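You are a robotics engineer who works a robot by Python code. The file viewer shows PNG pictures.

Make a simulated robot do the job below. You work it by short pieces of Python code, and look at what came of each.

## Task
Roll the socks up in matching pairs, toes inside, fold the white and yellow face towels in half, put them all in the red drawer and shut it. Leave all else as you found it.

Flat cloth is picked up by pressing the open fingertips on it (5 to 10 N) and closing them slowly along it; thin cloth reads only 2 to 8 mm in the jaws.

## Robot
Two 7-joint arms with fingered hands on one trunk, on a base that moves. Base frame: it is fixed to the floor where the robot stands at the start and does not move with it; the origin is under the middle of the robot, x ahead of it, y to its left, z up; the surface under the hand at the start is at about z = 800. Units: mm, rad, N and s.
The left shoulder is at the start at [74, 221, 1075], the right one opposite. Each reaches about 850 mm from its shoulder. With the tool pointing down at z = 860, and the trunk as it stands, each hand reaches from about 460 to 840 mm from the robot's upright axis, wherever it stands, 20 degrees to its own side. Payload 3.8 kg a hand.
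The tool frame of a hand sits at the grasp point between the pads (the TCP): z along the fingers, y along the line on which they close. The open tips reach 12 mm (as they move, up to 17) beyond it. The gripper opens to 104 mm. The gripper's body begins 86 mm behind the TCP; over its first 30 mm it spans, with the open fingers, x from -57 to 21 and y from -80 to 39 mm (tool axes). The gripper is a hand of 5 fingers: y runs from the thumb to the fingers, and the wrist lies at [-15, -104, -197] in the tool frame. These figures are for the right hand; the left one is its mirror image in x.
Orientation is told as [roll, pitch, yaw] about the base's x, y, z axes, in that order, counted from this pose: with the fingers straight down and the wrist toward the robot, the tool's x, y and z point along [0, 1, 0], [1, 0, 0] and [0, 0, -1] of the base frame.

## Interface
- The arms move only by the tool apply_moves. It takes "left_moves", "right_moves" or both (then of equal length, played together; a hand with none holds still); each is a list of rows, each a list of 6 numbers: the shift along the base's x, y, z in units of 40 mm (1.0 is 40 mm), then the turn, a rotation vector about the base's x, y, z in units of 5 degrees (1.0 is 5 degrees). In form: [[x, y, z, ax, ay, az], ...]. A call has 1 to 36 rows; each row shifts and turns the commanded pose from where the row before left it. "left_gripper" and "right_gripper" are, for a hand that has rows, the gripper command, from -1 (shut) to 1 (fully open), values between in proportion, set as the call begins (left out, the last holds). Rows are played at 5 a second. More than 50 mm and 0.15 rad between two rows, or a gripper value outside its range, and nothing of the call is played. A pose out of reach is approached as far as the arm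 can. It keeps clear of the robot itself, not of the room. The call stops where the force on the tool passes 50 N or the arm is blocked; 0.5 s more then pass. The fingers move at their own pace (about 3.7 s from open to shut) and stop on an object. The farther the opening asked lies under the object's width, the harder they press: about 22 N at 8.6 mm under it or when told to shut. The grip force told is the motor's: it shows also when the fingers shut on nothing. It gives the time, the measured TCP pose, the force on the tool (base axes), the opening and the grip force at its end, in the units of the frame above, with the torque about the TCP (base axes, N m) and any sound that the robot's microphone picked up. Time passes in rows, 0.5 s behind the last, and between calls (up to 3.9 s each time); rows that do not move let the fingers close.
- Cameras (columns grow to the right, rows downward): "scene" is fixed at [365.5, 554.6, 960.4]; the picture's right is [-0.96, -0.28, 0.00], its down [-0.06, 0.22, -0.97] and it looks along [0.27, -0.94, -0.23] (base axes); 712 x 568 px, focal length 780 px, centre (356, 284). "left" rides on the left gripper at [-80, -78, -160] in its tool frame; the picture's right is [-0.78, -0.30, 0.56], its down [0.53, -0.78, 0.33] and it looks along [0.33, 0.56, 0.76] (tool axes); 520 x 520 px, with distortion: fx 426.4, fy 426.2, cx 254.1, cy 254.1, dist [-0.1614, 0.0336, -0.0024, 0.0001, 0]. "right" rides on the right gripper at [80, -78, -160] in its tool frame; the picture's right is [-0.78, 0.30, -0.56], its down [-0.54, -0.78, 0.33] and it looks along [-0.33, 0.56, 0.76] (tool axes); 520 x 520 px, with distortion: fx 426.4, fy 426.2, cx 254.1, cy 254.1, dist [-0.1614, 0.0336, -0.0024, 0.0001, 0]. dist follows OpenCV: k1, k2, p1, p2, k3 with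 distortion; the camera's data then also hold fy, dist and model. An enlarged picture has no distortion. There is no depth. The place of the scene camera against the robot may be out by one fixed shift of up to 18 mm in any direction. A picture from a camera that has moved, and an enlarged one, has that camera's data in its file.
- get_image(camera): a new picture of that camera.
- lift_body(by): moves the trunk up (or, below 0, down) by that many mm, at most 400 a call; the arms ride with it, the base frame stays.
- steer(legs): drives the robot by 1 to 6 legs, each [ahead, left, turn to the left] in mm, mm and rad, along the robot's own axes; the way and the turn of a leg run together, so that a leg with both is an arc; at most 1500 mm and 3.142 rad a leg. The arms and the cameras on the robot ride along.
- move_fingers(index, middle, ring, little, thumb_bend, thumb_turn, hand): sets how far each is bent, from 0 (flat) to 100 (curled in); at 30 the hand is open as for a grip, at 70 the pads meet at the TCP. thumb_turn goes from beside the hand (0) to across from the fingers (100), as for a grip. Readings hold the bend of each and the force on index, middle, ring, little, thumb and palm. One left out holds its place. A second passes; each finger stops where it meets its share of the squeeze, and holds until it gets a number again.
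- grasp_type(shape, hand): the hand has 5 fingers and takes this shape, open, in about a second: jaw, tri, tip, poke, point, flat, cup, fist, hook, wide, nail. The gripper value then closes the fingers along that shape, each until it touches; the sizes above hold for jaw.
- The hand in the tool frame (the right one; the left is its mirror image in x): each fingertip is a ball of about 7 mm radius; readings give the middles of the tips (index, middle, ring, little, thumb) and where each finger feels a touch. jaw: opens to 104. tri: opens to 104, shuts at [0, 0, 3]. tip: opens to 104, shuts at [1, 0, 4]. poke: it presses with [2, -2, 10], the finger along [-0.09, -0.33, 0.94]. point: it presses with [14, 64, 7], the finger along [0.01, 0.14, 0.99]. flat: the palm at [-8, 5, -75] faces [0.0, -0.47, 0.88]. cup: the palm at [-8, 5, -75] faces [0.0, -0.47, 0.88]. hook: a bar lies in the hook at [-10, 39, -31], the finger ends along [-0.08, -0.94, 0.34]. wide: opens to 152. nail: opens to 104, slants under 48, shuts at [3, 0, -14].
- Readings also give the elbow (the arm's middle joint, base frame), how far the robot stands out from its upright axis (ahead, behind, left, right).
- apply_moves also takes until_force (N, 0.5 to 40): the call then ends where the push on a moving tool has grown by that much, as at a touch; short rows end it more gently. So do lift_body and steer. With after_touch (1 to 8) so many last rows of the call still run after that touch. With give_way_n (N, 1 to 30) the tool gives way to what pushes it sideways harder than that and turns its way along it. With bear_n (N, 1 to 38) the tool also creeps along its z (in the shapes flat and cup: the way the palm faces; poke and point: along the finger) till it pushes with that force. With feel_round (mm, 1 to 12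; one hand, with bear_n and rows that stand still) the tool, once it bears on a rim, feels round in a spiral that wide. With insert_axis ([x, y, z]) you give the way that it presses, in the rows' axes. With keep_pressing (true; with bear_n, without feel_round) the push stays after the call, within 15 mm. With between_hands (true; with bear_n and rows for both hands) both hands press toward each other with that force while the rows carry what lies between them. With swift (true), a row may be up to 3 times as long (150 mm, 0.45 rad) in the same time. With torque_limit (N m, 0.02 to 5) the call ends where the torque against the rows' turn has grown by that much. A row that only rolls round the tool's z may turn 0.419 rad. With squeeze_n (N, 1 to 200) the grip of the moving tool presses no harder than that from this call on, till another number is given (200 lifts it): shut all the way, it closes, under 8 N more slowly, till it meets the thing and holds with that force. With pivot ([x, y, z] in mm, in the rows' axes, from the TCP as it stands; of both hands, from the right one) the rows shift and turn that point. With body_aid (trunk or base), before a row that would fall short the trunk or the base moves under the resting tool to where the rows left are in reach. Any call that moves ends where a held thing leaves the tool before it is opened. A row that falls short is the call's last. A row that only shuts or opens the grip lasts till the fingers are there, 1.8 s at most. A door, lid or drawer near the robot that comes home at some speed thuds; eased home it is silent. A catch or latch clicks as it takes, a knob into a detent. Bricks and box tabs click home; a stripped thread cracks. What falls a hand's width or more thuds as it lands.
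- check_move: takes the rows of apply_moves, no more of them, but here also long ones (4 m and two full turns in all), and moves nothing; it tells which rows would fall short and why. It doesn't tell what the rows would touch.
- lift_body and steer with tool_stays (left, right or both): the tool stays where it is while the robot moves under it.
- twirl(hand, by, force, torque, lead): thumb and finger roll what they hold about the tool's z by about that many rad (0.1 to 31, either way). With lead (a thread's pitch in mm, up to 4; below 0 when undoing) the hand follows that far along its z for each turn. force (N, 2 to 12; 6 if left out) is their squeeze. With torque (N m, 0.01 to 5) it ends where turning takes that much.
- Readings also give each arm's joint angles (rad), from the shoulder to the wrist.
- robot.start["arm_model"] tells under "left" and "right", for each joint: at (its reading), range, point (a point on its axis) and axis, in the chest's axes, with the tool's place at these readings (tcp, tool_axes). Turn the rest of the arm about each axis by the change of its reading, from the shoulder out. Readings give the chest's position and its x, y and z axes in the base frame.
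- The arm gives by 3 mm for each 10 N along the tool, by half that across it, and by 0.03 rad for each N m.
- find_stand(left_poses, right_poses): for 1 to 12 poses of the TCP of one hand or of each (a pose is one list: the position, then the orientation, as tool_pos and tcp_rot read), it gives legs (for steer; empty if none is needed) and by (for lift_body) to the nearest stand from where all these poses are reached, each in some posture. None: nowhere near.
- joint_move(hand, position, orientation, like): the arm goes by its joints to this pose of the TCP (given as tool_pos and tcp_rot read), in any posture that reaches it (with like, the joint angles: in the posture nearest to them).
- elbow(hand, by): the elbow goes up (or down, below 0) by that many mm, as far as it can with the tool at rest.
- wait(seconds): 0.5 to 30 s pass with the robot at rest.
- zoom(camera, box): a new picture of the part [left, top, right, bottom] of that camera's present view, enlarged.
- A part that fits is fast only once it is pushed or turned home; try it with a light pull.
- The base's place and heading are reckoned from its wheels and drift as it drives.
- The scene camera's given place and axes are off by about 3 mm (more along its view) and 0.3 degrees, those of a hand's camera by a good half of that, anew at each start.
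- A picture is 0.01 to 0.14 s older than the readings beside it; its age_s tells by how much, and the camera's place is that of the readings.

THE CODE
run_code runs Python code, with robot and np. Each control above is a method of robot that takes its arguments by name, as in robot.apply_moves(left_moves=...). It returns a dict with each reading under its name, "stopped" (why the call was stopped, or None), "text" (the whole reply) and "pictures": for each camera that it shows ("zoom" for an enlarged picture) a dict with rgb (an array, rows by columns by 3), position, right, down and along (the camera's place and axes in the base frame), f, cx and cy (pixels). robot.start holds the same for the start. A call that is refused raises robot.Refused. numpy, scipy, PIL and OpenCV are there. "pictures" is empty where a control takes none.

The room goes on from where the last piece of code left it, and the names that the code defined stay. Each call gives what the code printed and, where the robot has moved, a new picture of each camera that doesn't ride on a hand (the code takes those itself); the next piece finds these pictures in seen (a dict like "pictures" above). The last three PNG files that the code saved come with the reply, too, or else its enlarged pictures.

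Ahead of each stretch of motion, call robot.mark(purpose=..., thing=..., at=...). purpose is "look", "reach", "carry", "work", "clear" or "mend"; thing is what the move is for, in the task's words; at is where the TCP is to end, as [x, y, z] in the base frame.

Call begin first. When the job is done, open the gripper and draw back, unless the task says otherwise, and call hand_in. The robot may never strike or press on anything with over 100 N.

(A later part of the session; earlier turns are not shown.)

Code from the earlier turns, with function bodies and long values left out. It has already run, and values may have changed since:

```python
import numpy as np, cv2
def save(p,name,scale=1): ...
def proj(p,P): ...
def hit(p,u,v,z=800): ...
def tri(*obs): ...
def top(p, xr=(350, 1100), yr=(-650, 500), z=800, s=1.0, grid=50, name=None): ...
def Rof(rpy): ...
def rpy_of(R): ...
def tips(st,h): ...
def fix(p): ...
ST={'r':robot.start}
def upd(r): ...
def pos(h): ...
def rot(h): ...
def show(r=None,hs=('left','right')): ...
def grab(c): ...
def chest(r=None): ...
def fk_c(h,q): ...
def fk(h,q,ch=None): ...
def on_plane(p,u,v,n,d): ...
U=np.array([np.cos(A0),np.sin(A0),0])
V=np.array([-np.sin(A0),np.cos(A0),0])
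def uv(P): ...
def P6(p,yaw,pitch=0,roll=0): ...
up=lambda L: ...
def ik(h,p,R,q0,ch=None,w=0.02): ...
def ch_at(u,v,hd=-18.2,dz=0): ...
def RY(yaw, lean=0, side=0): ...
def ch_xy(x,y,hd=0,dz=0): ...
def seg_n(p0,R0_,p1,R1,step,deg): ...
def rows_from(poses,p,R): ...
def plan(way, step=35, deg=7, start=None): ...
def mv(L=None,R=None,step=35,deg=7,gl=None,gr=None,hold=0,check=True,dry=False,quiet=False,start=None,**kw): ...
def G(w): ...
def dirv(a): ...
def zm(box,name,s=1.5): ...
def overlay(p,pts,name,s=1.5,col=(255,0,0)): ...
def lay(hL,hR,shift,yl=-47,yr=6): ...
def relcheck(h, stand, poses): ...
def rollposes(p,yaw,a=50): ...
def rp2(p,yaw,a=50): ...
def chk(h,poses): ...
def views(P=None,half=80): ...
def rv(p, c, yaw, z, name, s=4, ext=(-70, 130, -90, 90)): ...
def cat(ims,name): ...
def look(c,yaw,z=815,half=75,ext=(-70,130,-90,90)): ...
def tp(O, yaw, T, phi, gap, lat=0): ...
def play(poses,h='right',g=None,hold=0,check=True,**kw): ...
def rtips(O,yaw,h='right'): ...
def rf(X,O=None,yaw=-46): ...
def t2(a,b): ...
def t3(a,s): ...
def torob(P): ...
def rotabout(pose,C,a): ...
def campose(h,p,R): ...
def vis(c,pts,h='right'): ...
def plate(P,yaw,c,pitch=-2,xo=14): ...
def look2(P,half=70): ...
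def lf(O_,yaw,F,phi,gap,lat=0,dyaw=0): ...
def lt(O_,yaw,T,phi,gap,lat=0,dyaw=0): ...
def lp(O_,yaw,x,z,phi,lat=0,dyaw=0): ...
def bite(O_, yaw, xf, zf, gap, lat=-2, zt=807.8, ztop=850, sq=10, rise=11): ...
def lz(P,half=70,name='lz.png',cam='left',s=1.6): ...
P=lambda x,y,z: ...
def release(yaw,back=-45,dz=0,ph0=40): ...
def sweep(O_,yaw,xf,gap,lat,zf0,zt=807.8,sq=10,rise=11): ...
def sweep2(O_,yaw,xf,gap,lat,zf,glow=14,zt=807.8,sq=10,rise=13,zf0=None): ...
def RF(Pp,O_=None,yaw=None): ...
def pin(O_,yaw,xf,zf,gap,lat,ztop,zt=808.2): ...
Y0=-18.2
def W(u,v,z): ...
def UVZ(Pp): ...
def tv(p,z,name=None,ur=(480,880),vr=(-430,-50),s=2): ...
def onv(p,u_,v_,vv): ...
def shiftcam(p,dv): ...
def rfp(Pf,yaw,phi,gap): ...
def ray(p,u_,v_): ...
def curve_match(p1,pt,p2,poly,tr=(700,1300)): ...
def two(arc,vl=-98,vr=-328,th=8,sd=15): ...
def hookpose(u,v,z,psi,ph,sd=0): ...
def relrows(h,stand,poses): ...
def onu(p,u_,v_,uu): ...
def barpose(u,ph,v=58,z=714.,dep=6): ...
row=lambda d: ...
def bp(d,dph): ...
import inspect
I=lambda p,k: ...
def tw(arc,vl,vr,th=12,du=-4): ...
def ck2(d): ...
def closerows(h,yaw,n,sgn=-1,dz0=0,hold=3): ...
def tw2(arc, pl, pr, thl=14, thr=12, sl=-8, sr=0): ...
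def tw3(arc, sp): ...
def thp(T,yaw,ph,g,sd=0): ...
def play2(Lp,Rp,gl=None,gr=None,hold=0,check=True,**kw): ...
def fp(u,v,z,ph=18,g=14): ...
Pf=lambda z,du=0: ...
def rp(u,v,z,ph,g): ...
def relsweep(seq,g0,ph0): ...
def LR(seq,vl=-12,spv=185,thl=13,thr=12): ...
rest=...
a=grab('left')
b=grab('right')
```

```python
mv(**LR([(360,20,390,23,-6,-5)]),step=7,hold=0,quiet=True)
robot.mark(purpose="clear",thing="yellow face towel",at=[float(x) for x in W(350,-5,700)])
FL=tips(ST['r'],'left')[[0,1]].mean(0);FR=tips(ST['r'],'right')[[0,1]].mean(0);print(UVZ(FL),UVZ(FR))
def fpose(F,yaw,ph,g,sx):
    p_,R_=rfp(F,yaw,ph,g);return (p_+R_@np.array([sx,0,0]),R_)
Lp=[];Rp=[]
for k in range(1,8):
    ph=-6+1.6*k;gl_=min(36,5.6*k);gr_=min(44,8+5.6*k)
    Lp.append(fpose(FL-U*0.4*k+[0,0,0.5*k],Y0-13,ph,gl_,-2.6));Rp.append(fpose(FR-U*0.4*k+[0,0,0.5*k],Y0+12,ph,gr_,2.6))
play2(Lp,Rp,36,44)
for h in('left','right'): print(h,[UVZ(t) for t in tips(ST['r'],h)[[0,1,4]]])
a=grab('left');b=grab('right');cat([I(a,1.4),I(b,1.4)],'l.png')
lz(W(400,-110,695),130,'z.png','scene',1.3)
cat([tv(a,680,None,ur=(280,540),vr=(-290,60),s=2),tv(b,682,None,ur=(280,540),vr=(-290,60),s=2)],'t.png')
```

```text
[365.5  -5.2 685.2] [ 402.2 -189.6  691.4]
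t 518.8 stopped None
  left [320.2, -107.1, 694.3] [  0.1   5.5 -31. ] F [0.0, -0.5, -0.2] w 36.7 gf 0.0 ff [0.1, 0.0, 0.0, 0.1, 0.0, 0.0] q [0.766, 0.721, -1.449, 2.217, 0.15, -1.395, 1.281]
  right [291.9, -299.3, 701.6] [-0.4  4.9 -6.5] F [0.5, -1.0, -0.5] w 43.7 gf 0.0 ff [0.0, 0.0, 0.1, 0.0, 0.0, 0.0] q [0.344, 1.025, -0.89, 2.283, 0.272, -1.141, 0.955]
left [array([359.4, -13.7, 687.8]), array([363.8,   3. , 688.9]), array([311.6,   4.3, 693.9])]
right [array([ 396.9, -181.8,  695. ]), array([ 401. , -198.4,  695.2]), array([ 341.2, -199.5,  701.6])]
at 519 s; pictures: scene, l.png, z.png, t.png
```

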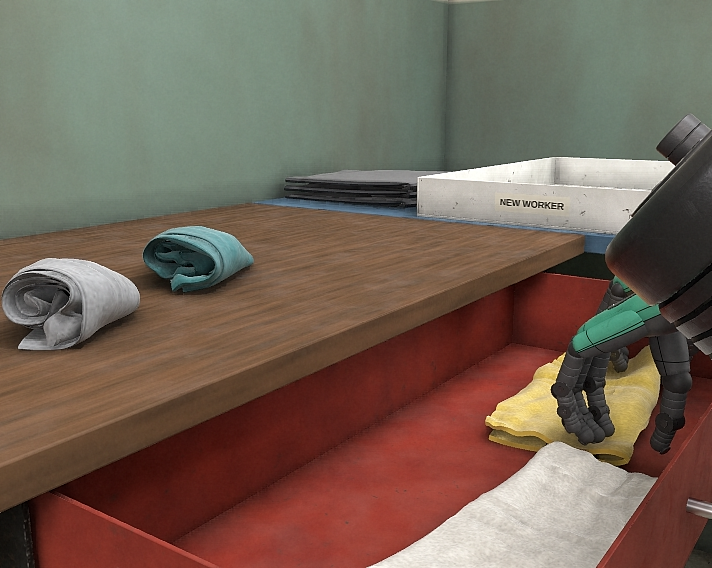

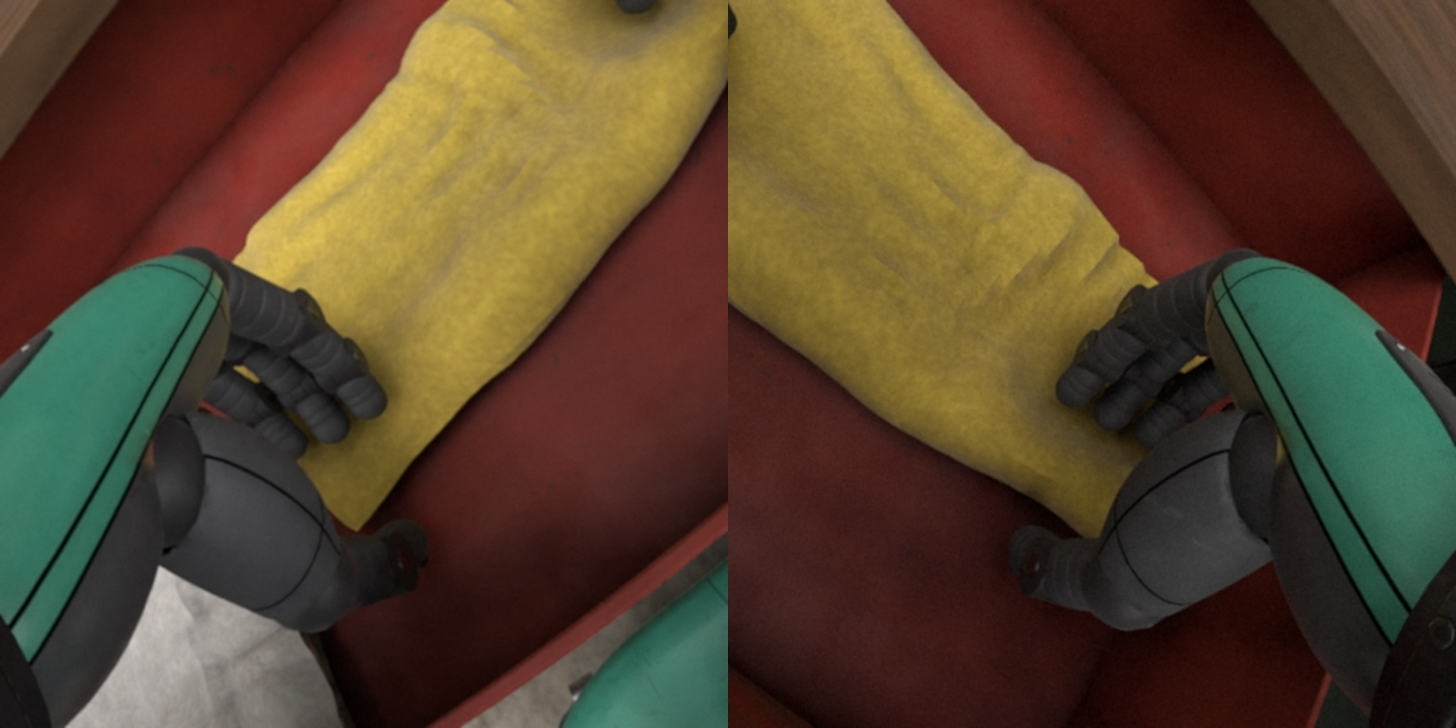

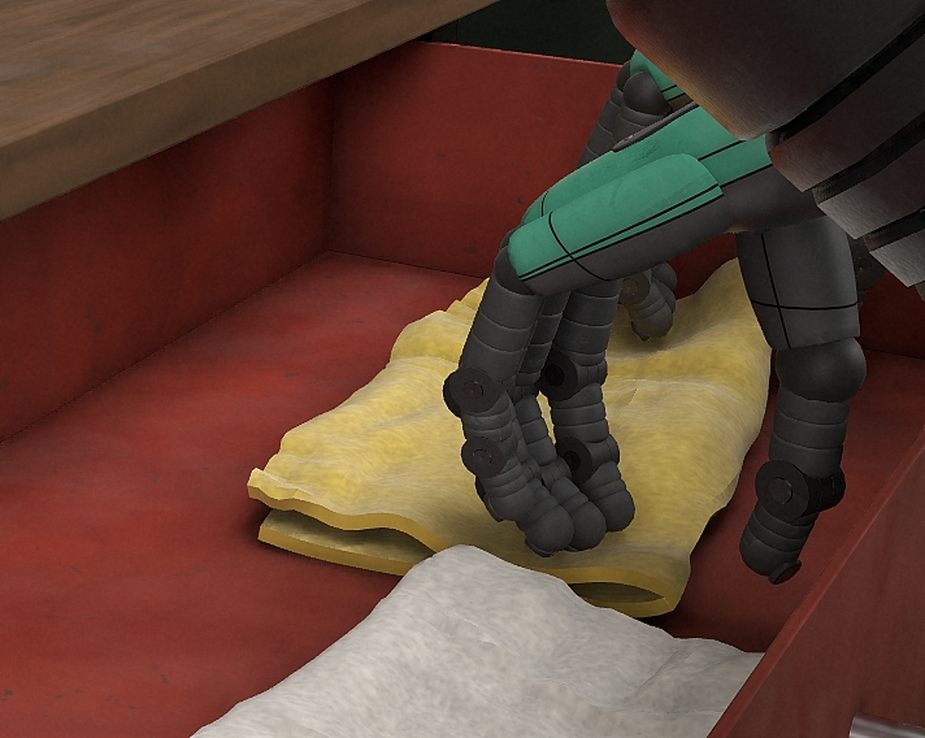

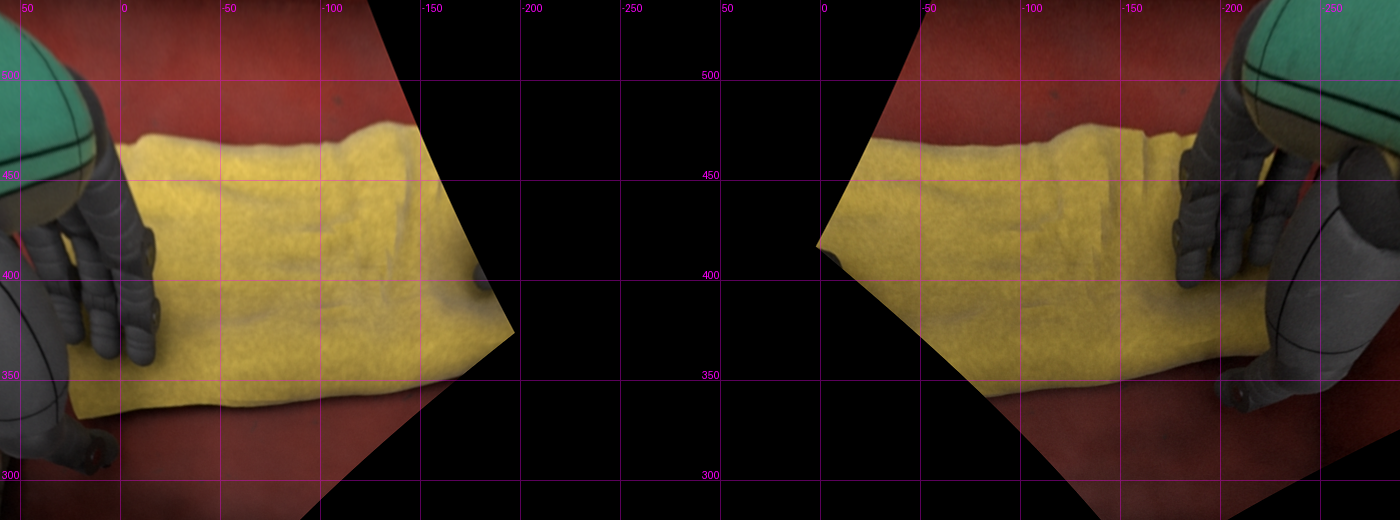

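```python
L=[(W(345,-2,730),RY(Y0-12,6)),(W(375,10,810),RY(Y0-8,7)),(W(440,40,885),RY(Y0-2,6))]
R=[(W(376,-190,738),RY(Y0+12,6)),(W(400,-192,815),RY(Y0+12,8)),(W(450,-200,875),RY(Y0+12,12))]
mv(L=L,R=R,step=[18,30,34],gl=1.0)
a=grab('left');b=grab('right');cat([I(a,1.4),I(b,1.4)],'l.png')
qa=lz(W(400,-80,680),150,None,'left');qb=lz(W(400,-130,680),150,None,'right')
cat([tv(qa,680,None,ur=(280,540),vr=(-290,60),s=2),tv(qb,682,None,ur=(280,540),vr=(-290,60),s=2)],'t.png')
lz(W(410,-110,690),130,'z.png','scene',1.4)
```

```text
t 521.2 stopped None
  left [430.3, -99.7, 886.0] [  0.    6.1 -20. ] F [-0.2, -0.4, -0.4] w 101.5 gf 0.0 ff [0.1, 0.0, 0.1, 0.1, 0.0, 0.0] q [1.082, 0.705, -1.018, 2.253, 0.7, -1.756, 1.171]
  right [364.9, -330.4, 874.6] [ 0.1 12.  -6.2] F [0.5, -0.7, -0.9] w 43.7 gf 0.2 ff [0.0, 0.0, 0.1, 0.0, 0.0, 0.0] q [0.843, 0.885, -0.689, 2.204, 0.888, -1.628, 0.721]
at 521 s; pictures: scene, l.png, t.png, z.png
```

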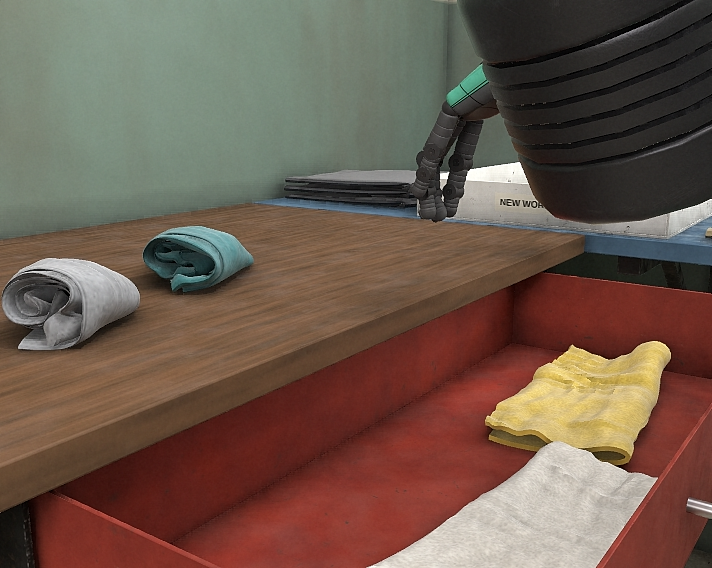

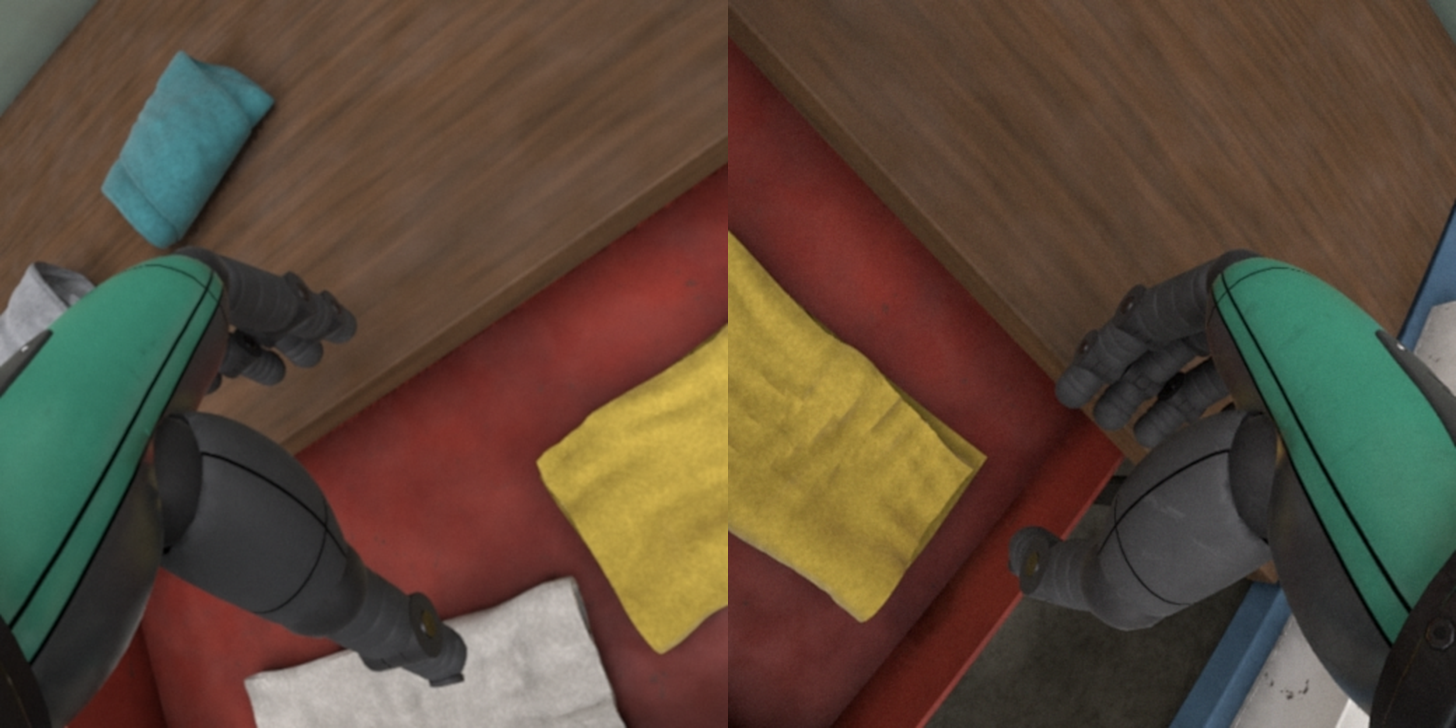

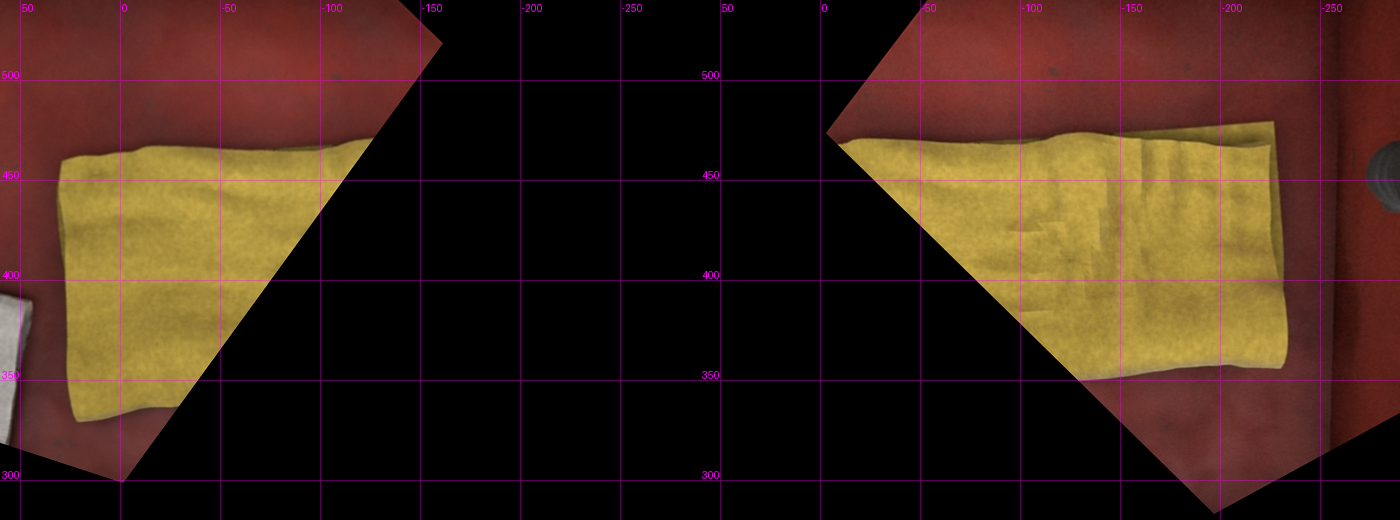

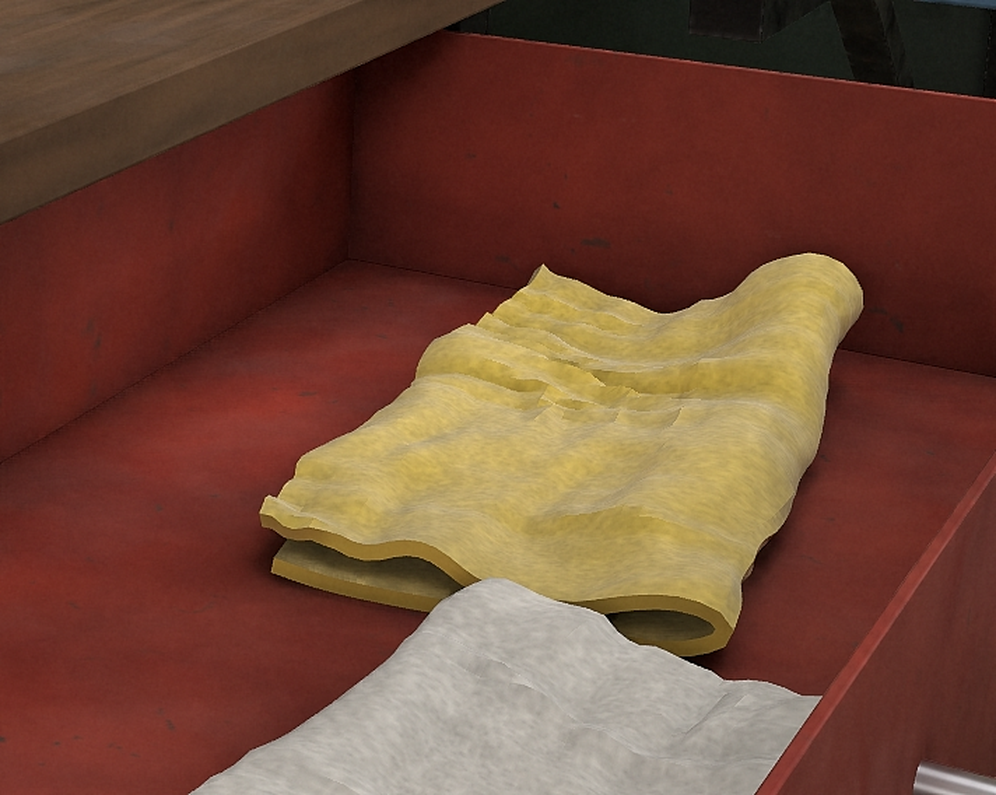

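```python
robot.mark(purpose="work",thing="yellow face towel",at=[float(x) for x in W(340,-197,694)])
def rq(u,v,z,ph=12,g=36,yaw=Y0+6,sd=-6):
    R_=RY(yaw,ph,sd);return (W(u,v,z)-R_@np.array([-2.6,g/2+7.2,4.]),R_)
L=[(W(540,65,915),RY(Y0+8,0)),(W(660,88,920),RY(Y0+18,-7)),(W(700,94,915),RY(Y0+21,-9))]
R=[rq(410,-197,800,12),rq(374,-197,738),rq(368,-197,692)]
mv(L=L,R=R,step=[38,30,14],gr=G(36))
r=upd(robot.apply_moves(right_moves=[[0,0,-0.08,0,0,0]]*2+[[0.]*6]*4,bear_n=5));show(r,['right'])
print([UVZ(t) for t in tips(ST['r'],'right')])
a=grab('left');b=grab('right');cat([I(a,1.4),I(b,1.4)],'l.png')
tv(a,825,'t.png',ur=(620,860),vr=(-20,260),s=2.5)
lz(W(390,-170,690),110,'z.png','scene',1.2)
```

```text
t 524.2 stopped None
  left [694.3, -129.8, 914.7] [ 0.3 -9.2  2.3] F [-0.1, -0.2, -0.2] w 101.5 gf 0.0 ff [0.1, 0.1, 0.1, 0.0, 0.0, 0.0] q [1.344, 0.398, -1.052, 1.351, 0.391, -1.463, 1.11]
  right [264.9, -294.2, 701.3] [ -6.1  12.1 -12. ] F [0.5, -1.3, -0.2] w 35.6 gf 0.2 ff [0.1, 0.1, 0.0, 0.0, 0.1, 0.0] q [0.438, 0.97, -0.997, 2.307, 0.291, -1.4, 1.014]
t 525.5 stopped None
  right [265.7, -294.2, 692.6] [ -6.1  11.7 -12. ] F [0.7, -1.9, 5.7] w 35.4 gf 0.0 ff [0.0, 0.1, 0.0, 0.0, 0.0, 0.0] q [0.426, 0.963, -1.004, 2.285, 0.265, -1.377, 1.018]
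[array([ 366.3, -188.4,  683.5]), array([ 369.1, -205. ,  685.1]), array([ 372.5, -221. ,  690.8]), array([ 379.3, -234.2,  703.8]), array([ 318.2, -200.2,  695.4])]
at 526 s; pictures: scene, l.png, t.png, z.png
```

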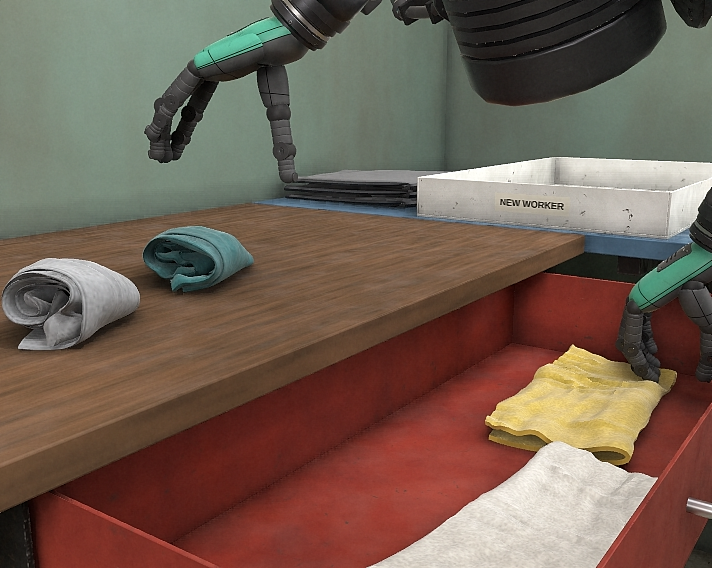

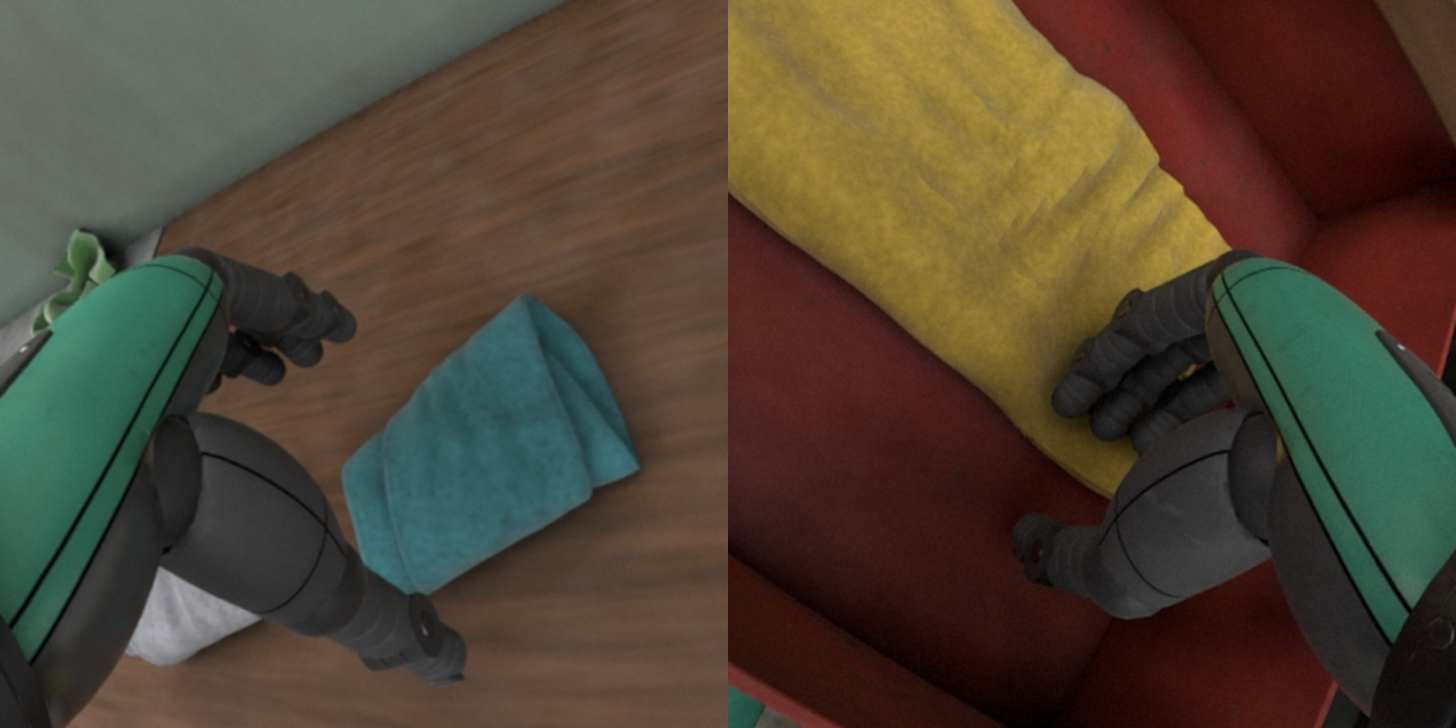

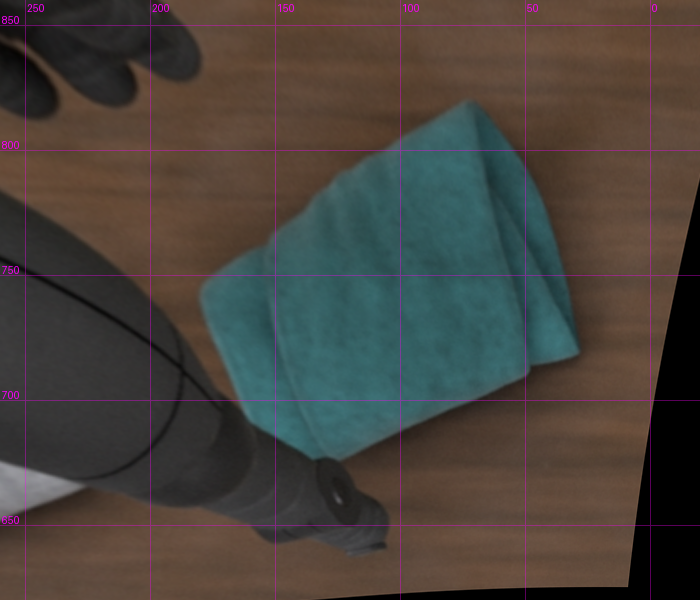

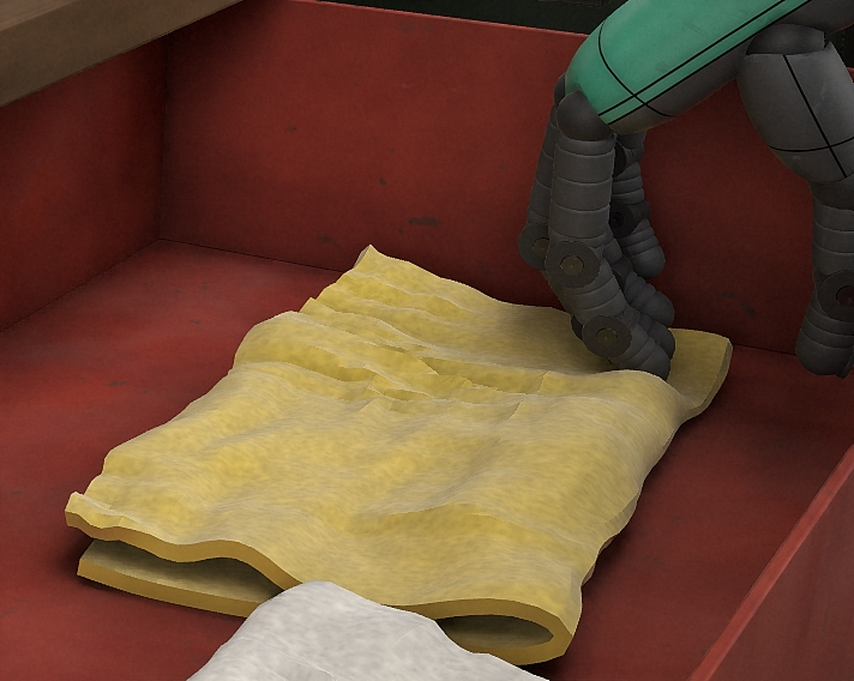

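```python
robot.mark(purpose="reach",thing="teal sock roll",at=[float(x) for x in W(739,111,818)])
YT=Y0+28
L=[(W(725,104,898),RY(Y0+25,-6)),(W(738,111,872),RY(YT,-3)),(W(739,111,850),RY(YT,-3)),(W(739,111,818),RY(YT,-3))]
R=[(W(345,-196,725),RY(Y0+6,12,-6)),(W(365,-200,790),RY(Y0+8,10,-3)),(W(395,-215,840),RY(Y0+10,8)),(W(425,-230,875),RY(Y0+10,8))]
mv(L=L,R=R,step=[18,24,22,13],gl=1.0)
print([UVZ(t) for t in tips(ST['r'],'left')])
a=grab('left');b=grab('right');cat([I(a,1.4),I(b,1.4)],'l.png')
q1=lz(W(740,110,830),85,None,'scene');q2=lz(W(400,-130,690),130,None,'scene');cat([I(q1,1.1),I(q2,1.1)],'z.png')
```

```text
t 528.4 stopped None
  left [737.5, -125.5, 818.1] [-0.2 -3.1 10. ] F [0.0, -0.2, -0.6] w 101.5 gf 0.1 ff [0.0, 0.0, 0.0, 0.1, 0.0, 0.1] q [1.323, 0.199, -1.042, 0.848, 0.363, -1.251, 1.119]
  right [330.3, -351.7, 873.6] [ 0.3  8.4 -8.3] F [0.5, -0.8, -0.3] w 35.4 gf 0.0 ff [0.0, 0.0, 0.1, 0.0, 0.0, 0.0] q [0.716, 1.114, -0.618, 2.354, 0.916, -1.473, 0.796]
[array([794. , 133.8, 818. ]), array([786.7, 148.8, 817.3]), array([778.4, 163.3, 821. ]), array([768.8, 175.1, 840.7]), array([687.4,  83. , 812.8])]
at 528 s; pictures: scene, l.png, z.png
```

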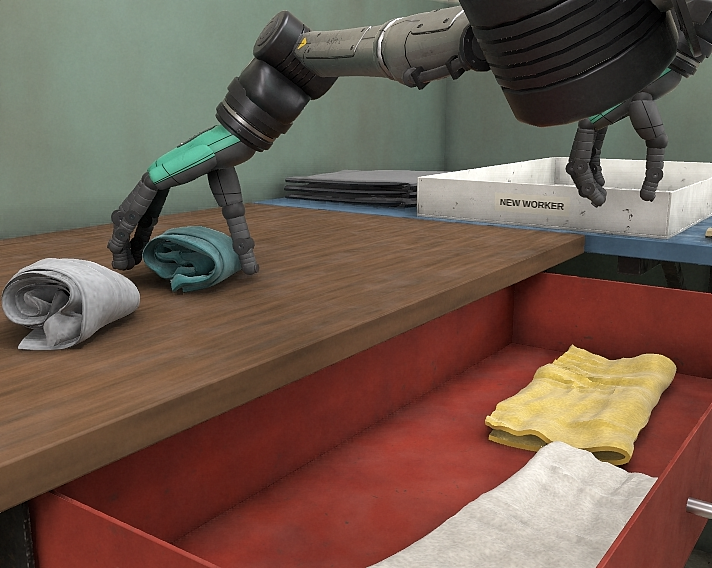

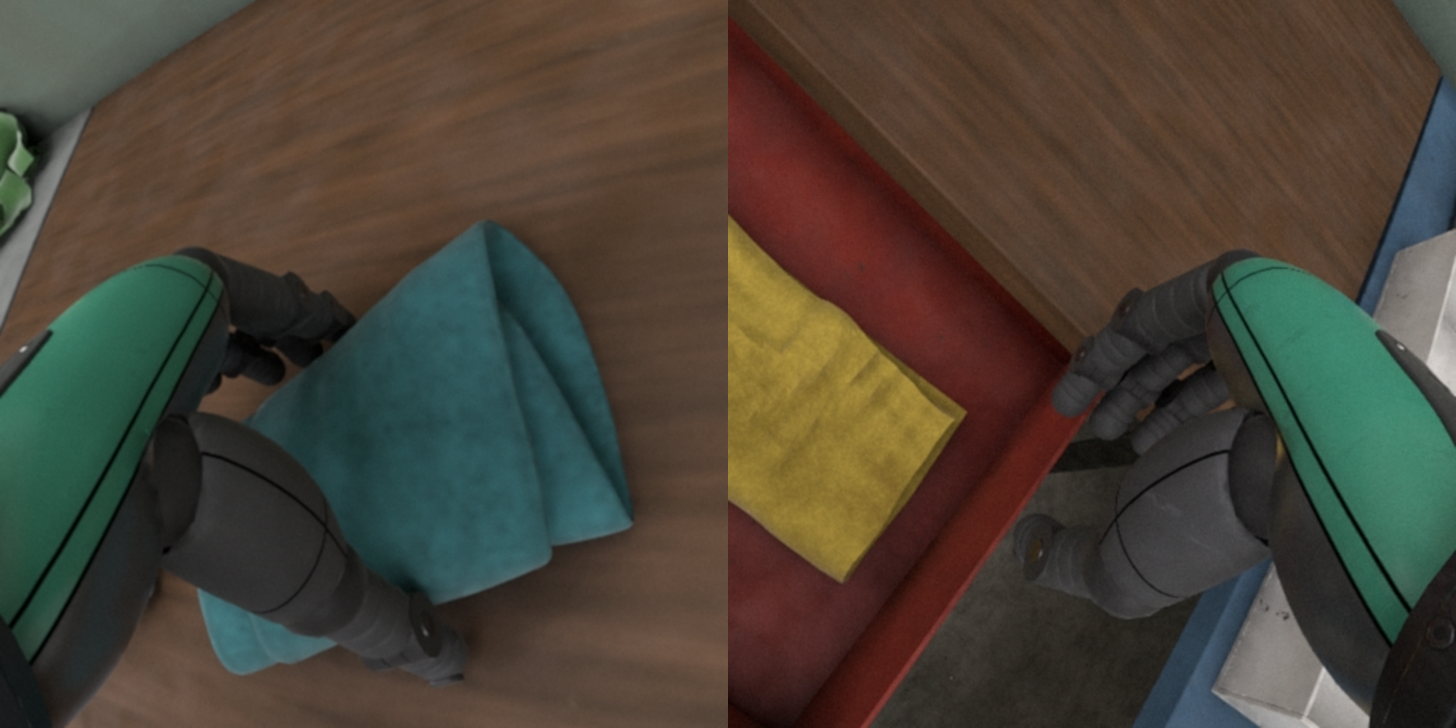

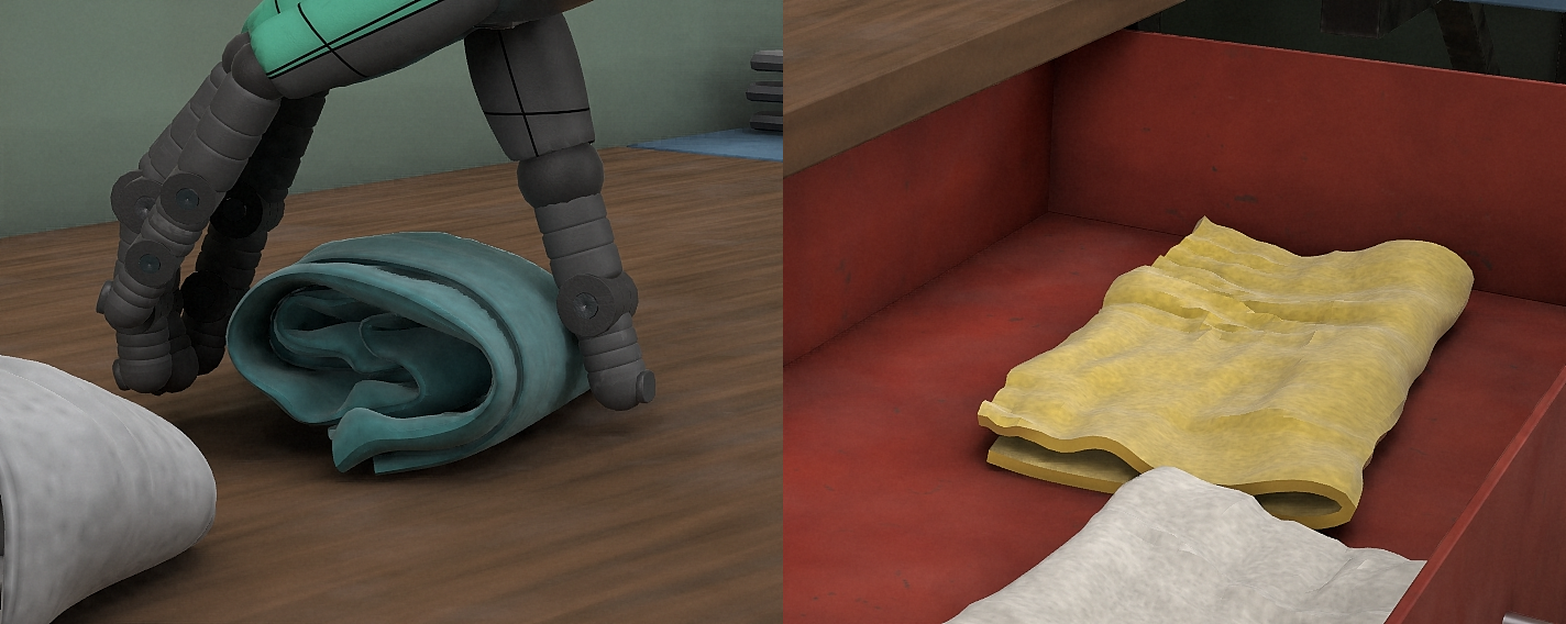

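```python
p0=pos('left');dY=dirv(YT);dY=np.array([dY[0],dY[1],0])
ps=[(p0+dY*0.7*k+[0,0,-0.35*k],RY(YT,-3+0.25*k)) for k in range(1,9)]
play(ps,h='left',g=56,hold=1,squeeze_n=10)
print([UVZ(t) for t in tips(ST['r'],'left')])
a=grab('left');q1=lz(W(740,110,830),85,None,'scene');cat([I(a,1.3),I(q1,1.2)],'l.png')
```

```text
t 530.7 stopped None
  left [743.1, -124.5, 815.6] [ 0.2 -0.9 10. ] F [-0.1, -0.6, 0.3] w 35.4 gf 0.9 ff [0.1, 0.1, 0.0, 0.1, 0.0, 0.0] q [1.353, 0.155, -1.025, 0.733, 0.396, -1.225, 1.063]
[array([770.5, 120.8, 812.2]), array([761.9, 136.2, 812.2]), array([750.3, 148.3, 815.1]), array([744.9, 162.2, 827.8]), array([722.4, 101.2, 811.9])]
at 531 s; pictures: scene, l.png
```

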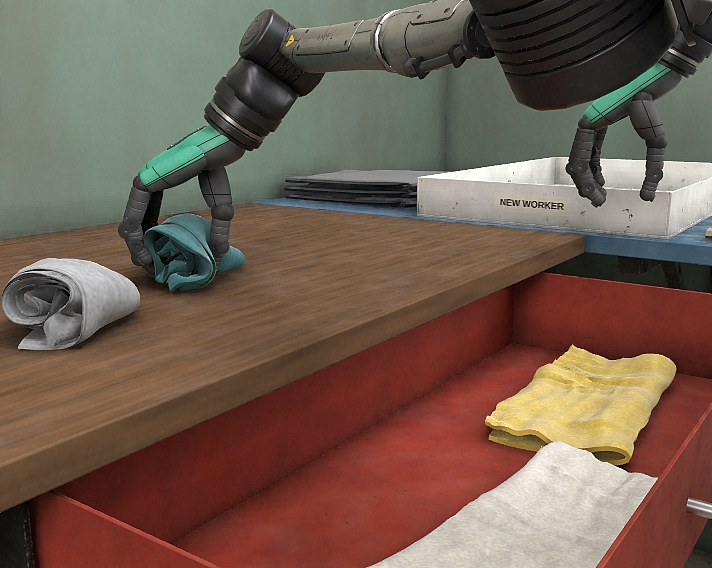

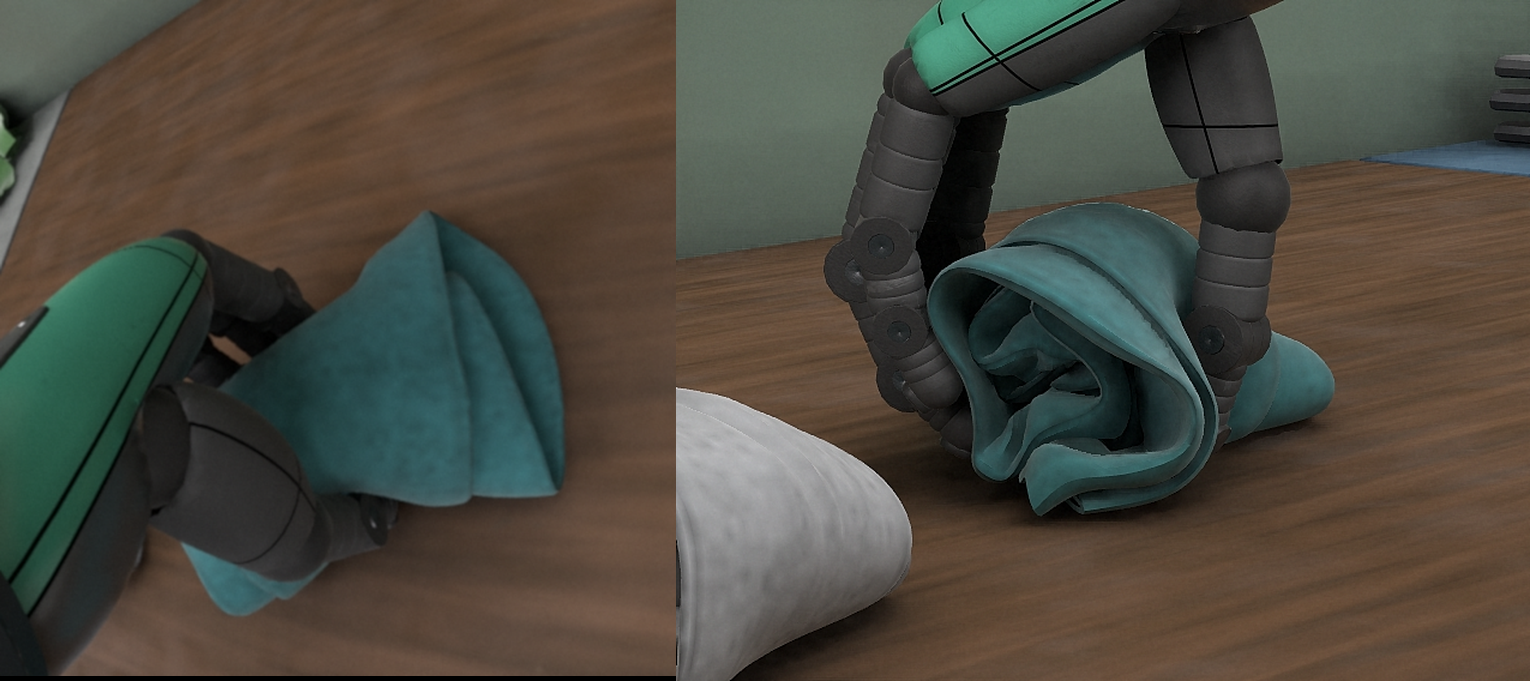

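```python
robot.mark(purpose="carry",thing="teal sock roll",at=[float(x) for x in W(470,135,690)])
p0=UVZ(pos('left'))
L=[(W(p0[0],p0[1],830),RY(YT,-1)),(W(p0[0]-12,p0[1],868),RY(YT-2,-1)),(W(660,118,890),RY(Y0+20,-2)),(W(560,128,890),RY(Y0+10,-3)),(W(470,135,872),RY(Y0+2,-4)),(W(440,137,835),RY(Y0,-5))]
mv(L=L,step=[8,16,30,34,32,22],hold=1)
print(UVZ(pos('left')),UVZ(np.array(ST['r']['left_elbow'])))
a=grab('left');b=grab('right');cat([I(a,1.4),I(b,1.4)],'l.png')
lz(W(440,137,825),100,'z.png','scene',1.3)
tv(a,672,'t.png',ur=(300,600),vr=(-40,420),s=2)
```

```text
t 534.7 stopped None
  left [460.3, -7.3, 834.1] [ -0.2  -5.  -18.4] F [-0.2, -0.5, -0.6] w 25.4 gf 0.5 ff [0.0, 0.1, 0.0, 0.0, 0.0, 0.0] q [0.805, 1.161, -0.99, 2.426, 0.443, -1.33, 1.22]
[439.6 136.8 834.1] [ 160.8  442.3 1018. ]
at 535 s; pictures: scene, l.png, z.png, t.png
```

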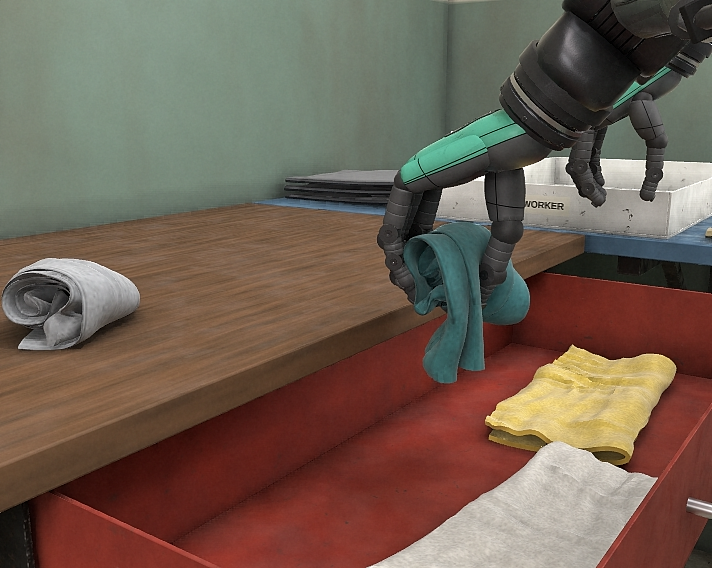

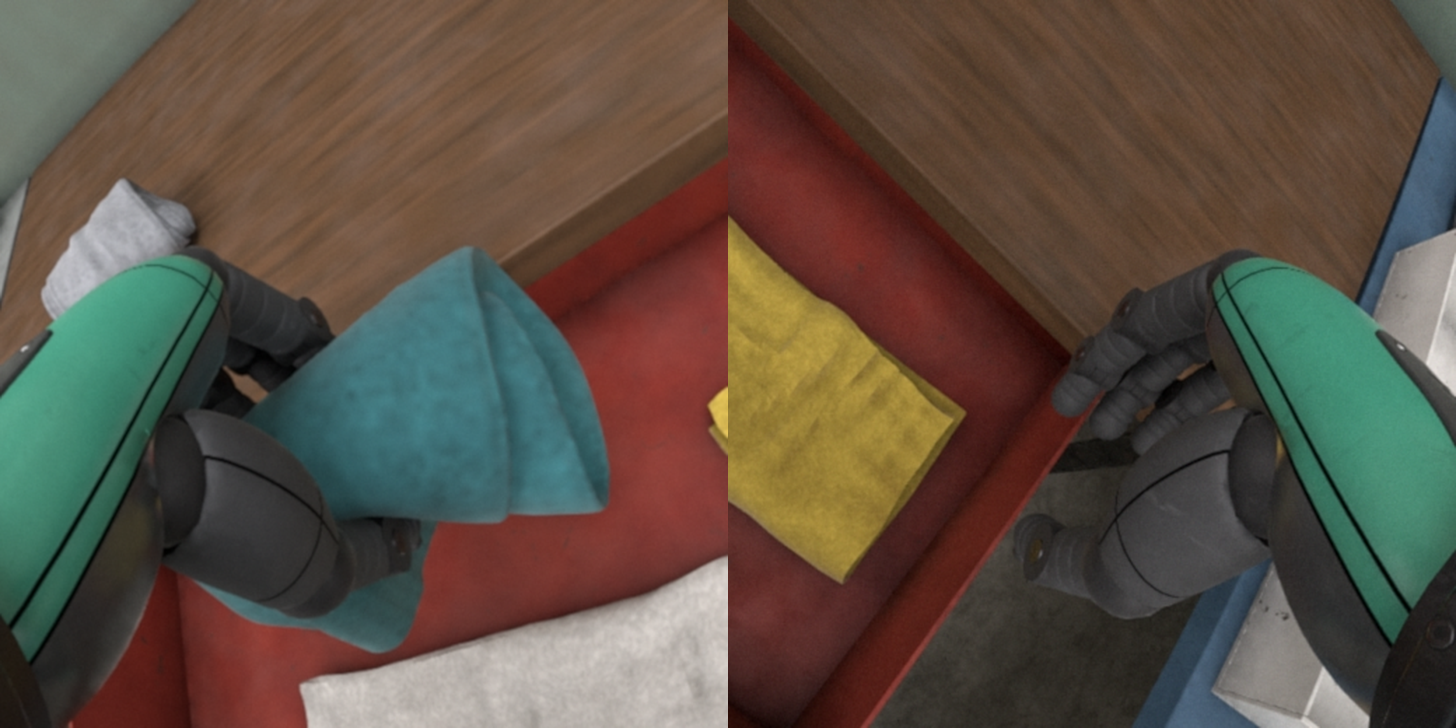

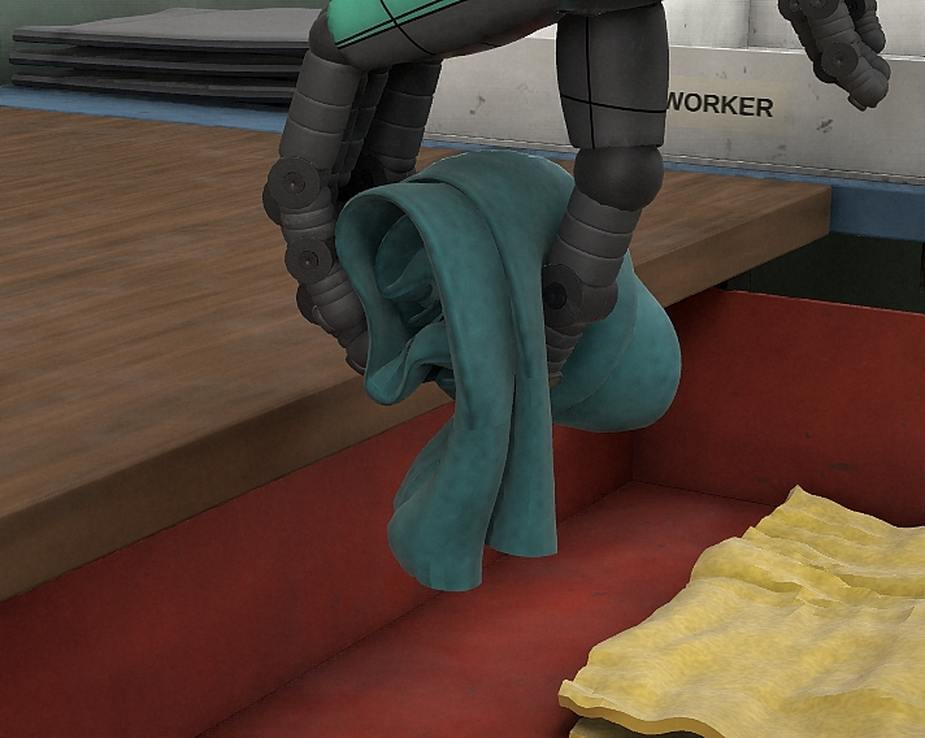

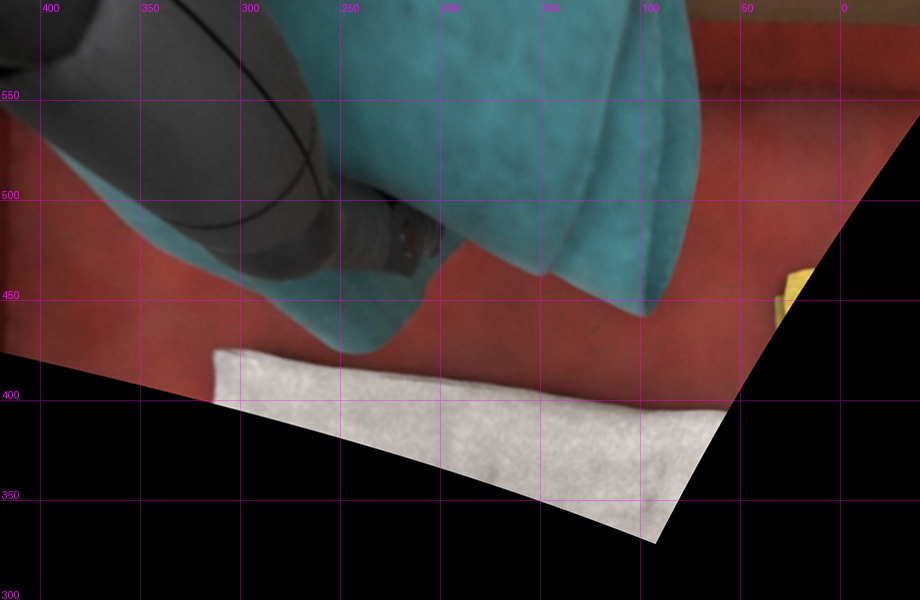

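```python
q=lz(W(440,137,825),100,None,'scene')
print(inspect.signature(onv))
for px,v_ in [((470,590),205),((395,545),200),((555,555),170),((500,550),180)]:
    d_=ray(q,px[0]/1.3,px[1]/1.3);o=np.array(q['position']);t_=(v_-o@V)/(d_@V);print(px,UVZ(o+t_*d_))
seq=[(446,790,-16),(458,760,-25),(469,742,-30),(470,733,-30),(462,722,-26),(452,707,-20),(445,694,-12),(443,686,-4)]
print(chk('left',[(W(u,137,z),RY(Y0,ph)) for u,z,ph in seq]))
a=grab('left')
for px in [(640,160),(560,212)]: print(UVZ(hit(a,px[0]/1.4,px[1]/1.4,800)))
for px in [(700,190),(600,245)]: print(UVZ(hit(a,px[0]/1.4,px[1]/1.4,770)))
```

```text
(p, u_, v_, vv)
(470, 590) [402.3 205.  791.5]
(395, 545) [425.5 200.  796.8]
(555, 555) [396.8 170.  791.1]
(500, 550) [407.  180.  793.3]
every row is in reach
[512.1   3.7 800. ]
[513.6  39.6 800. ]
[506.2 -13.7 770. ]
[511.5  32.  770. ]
at 535 s; pictures: scene, 1505_zoom.png
```

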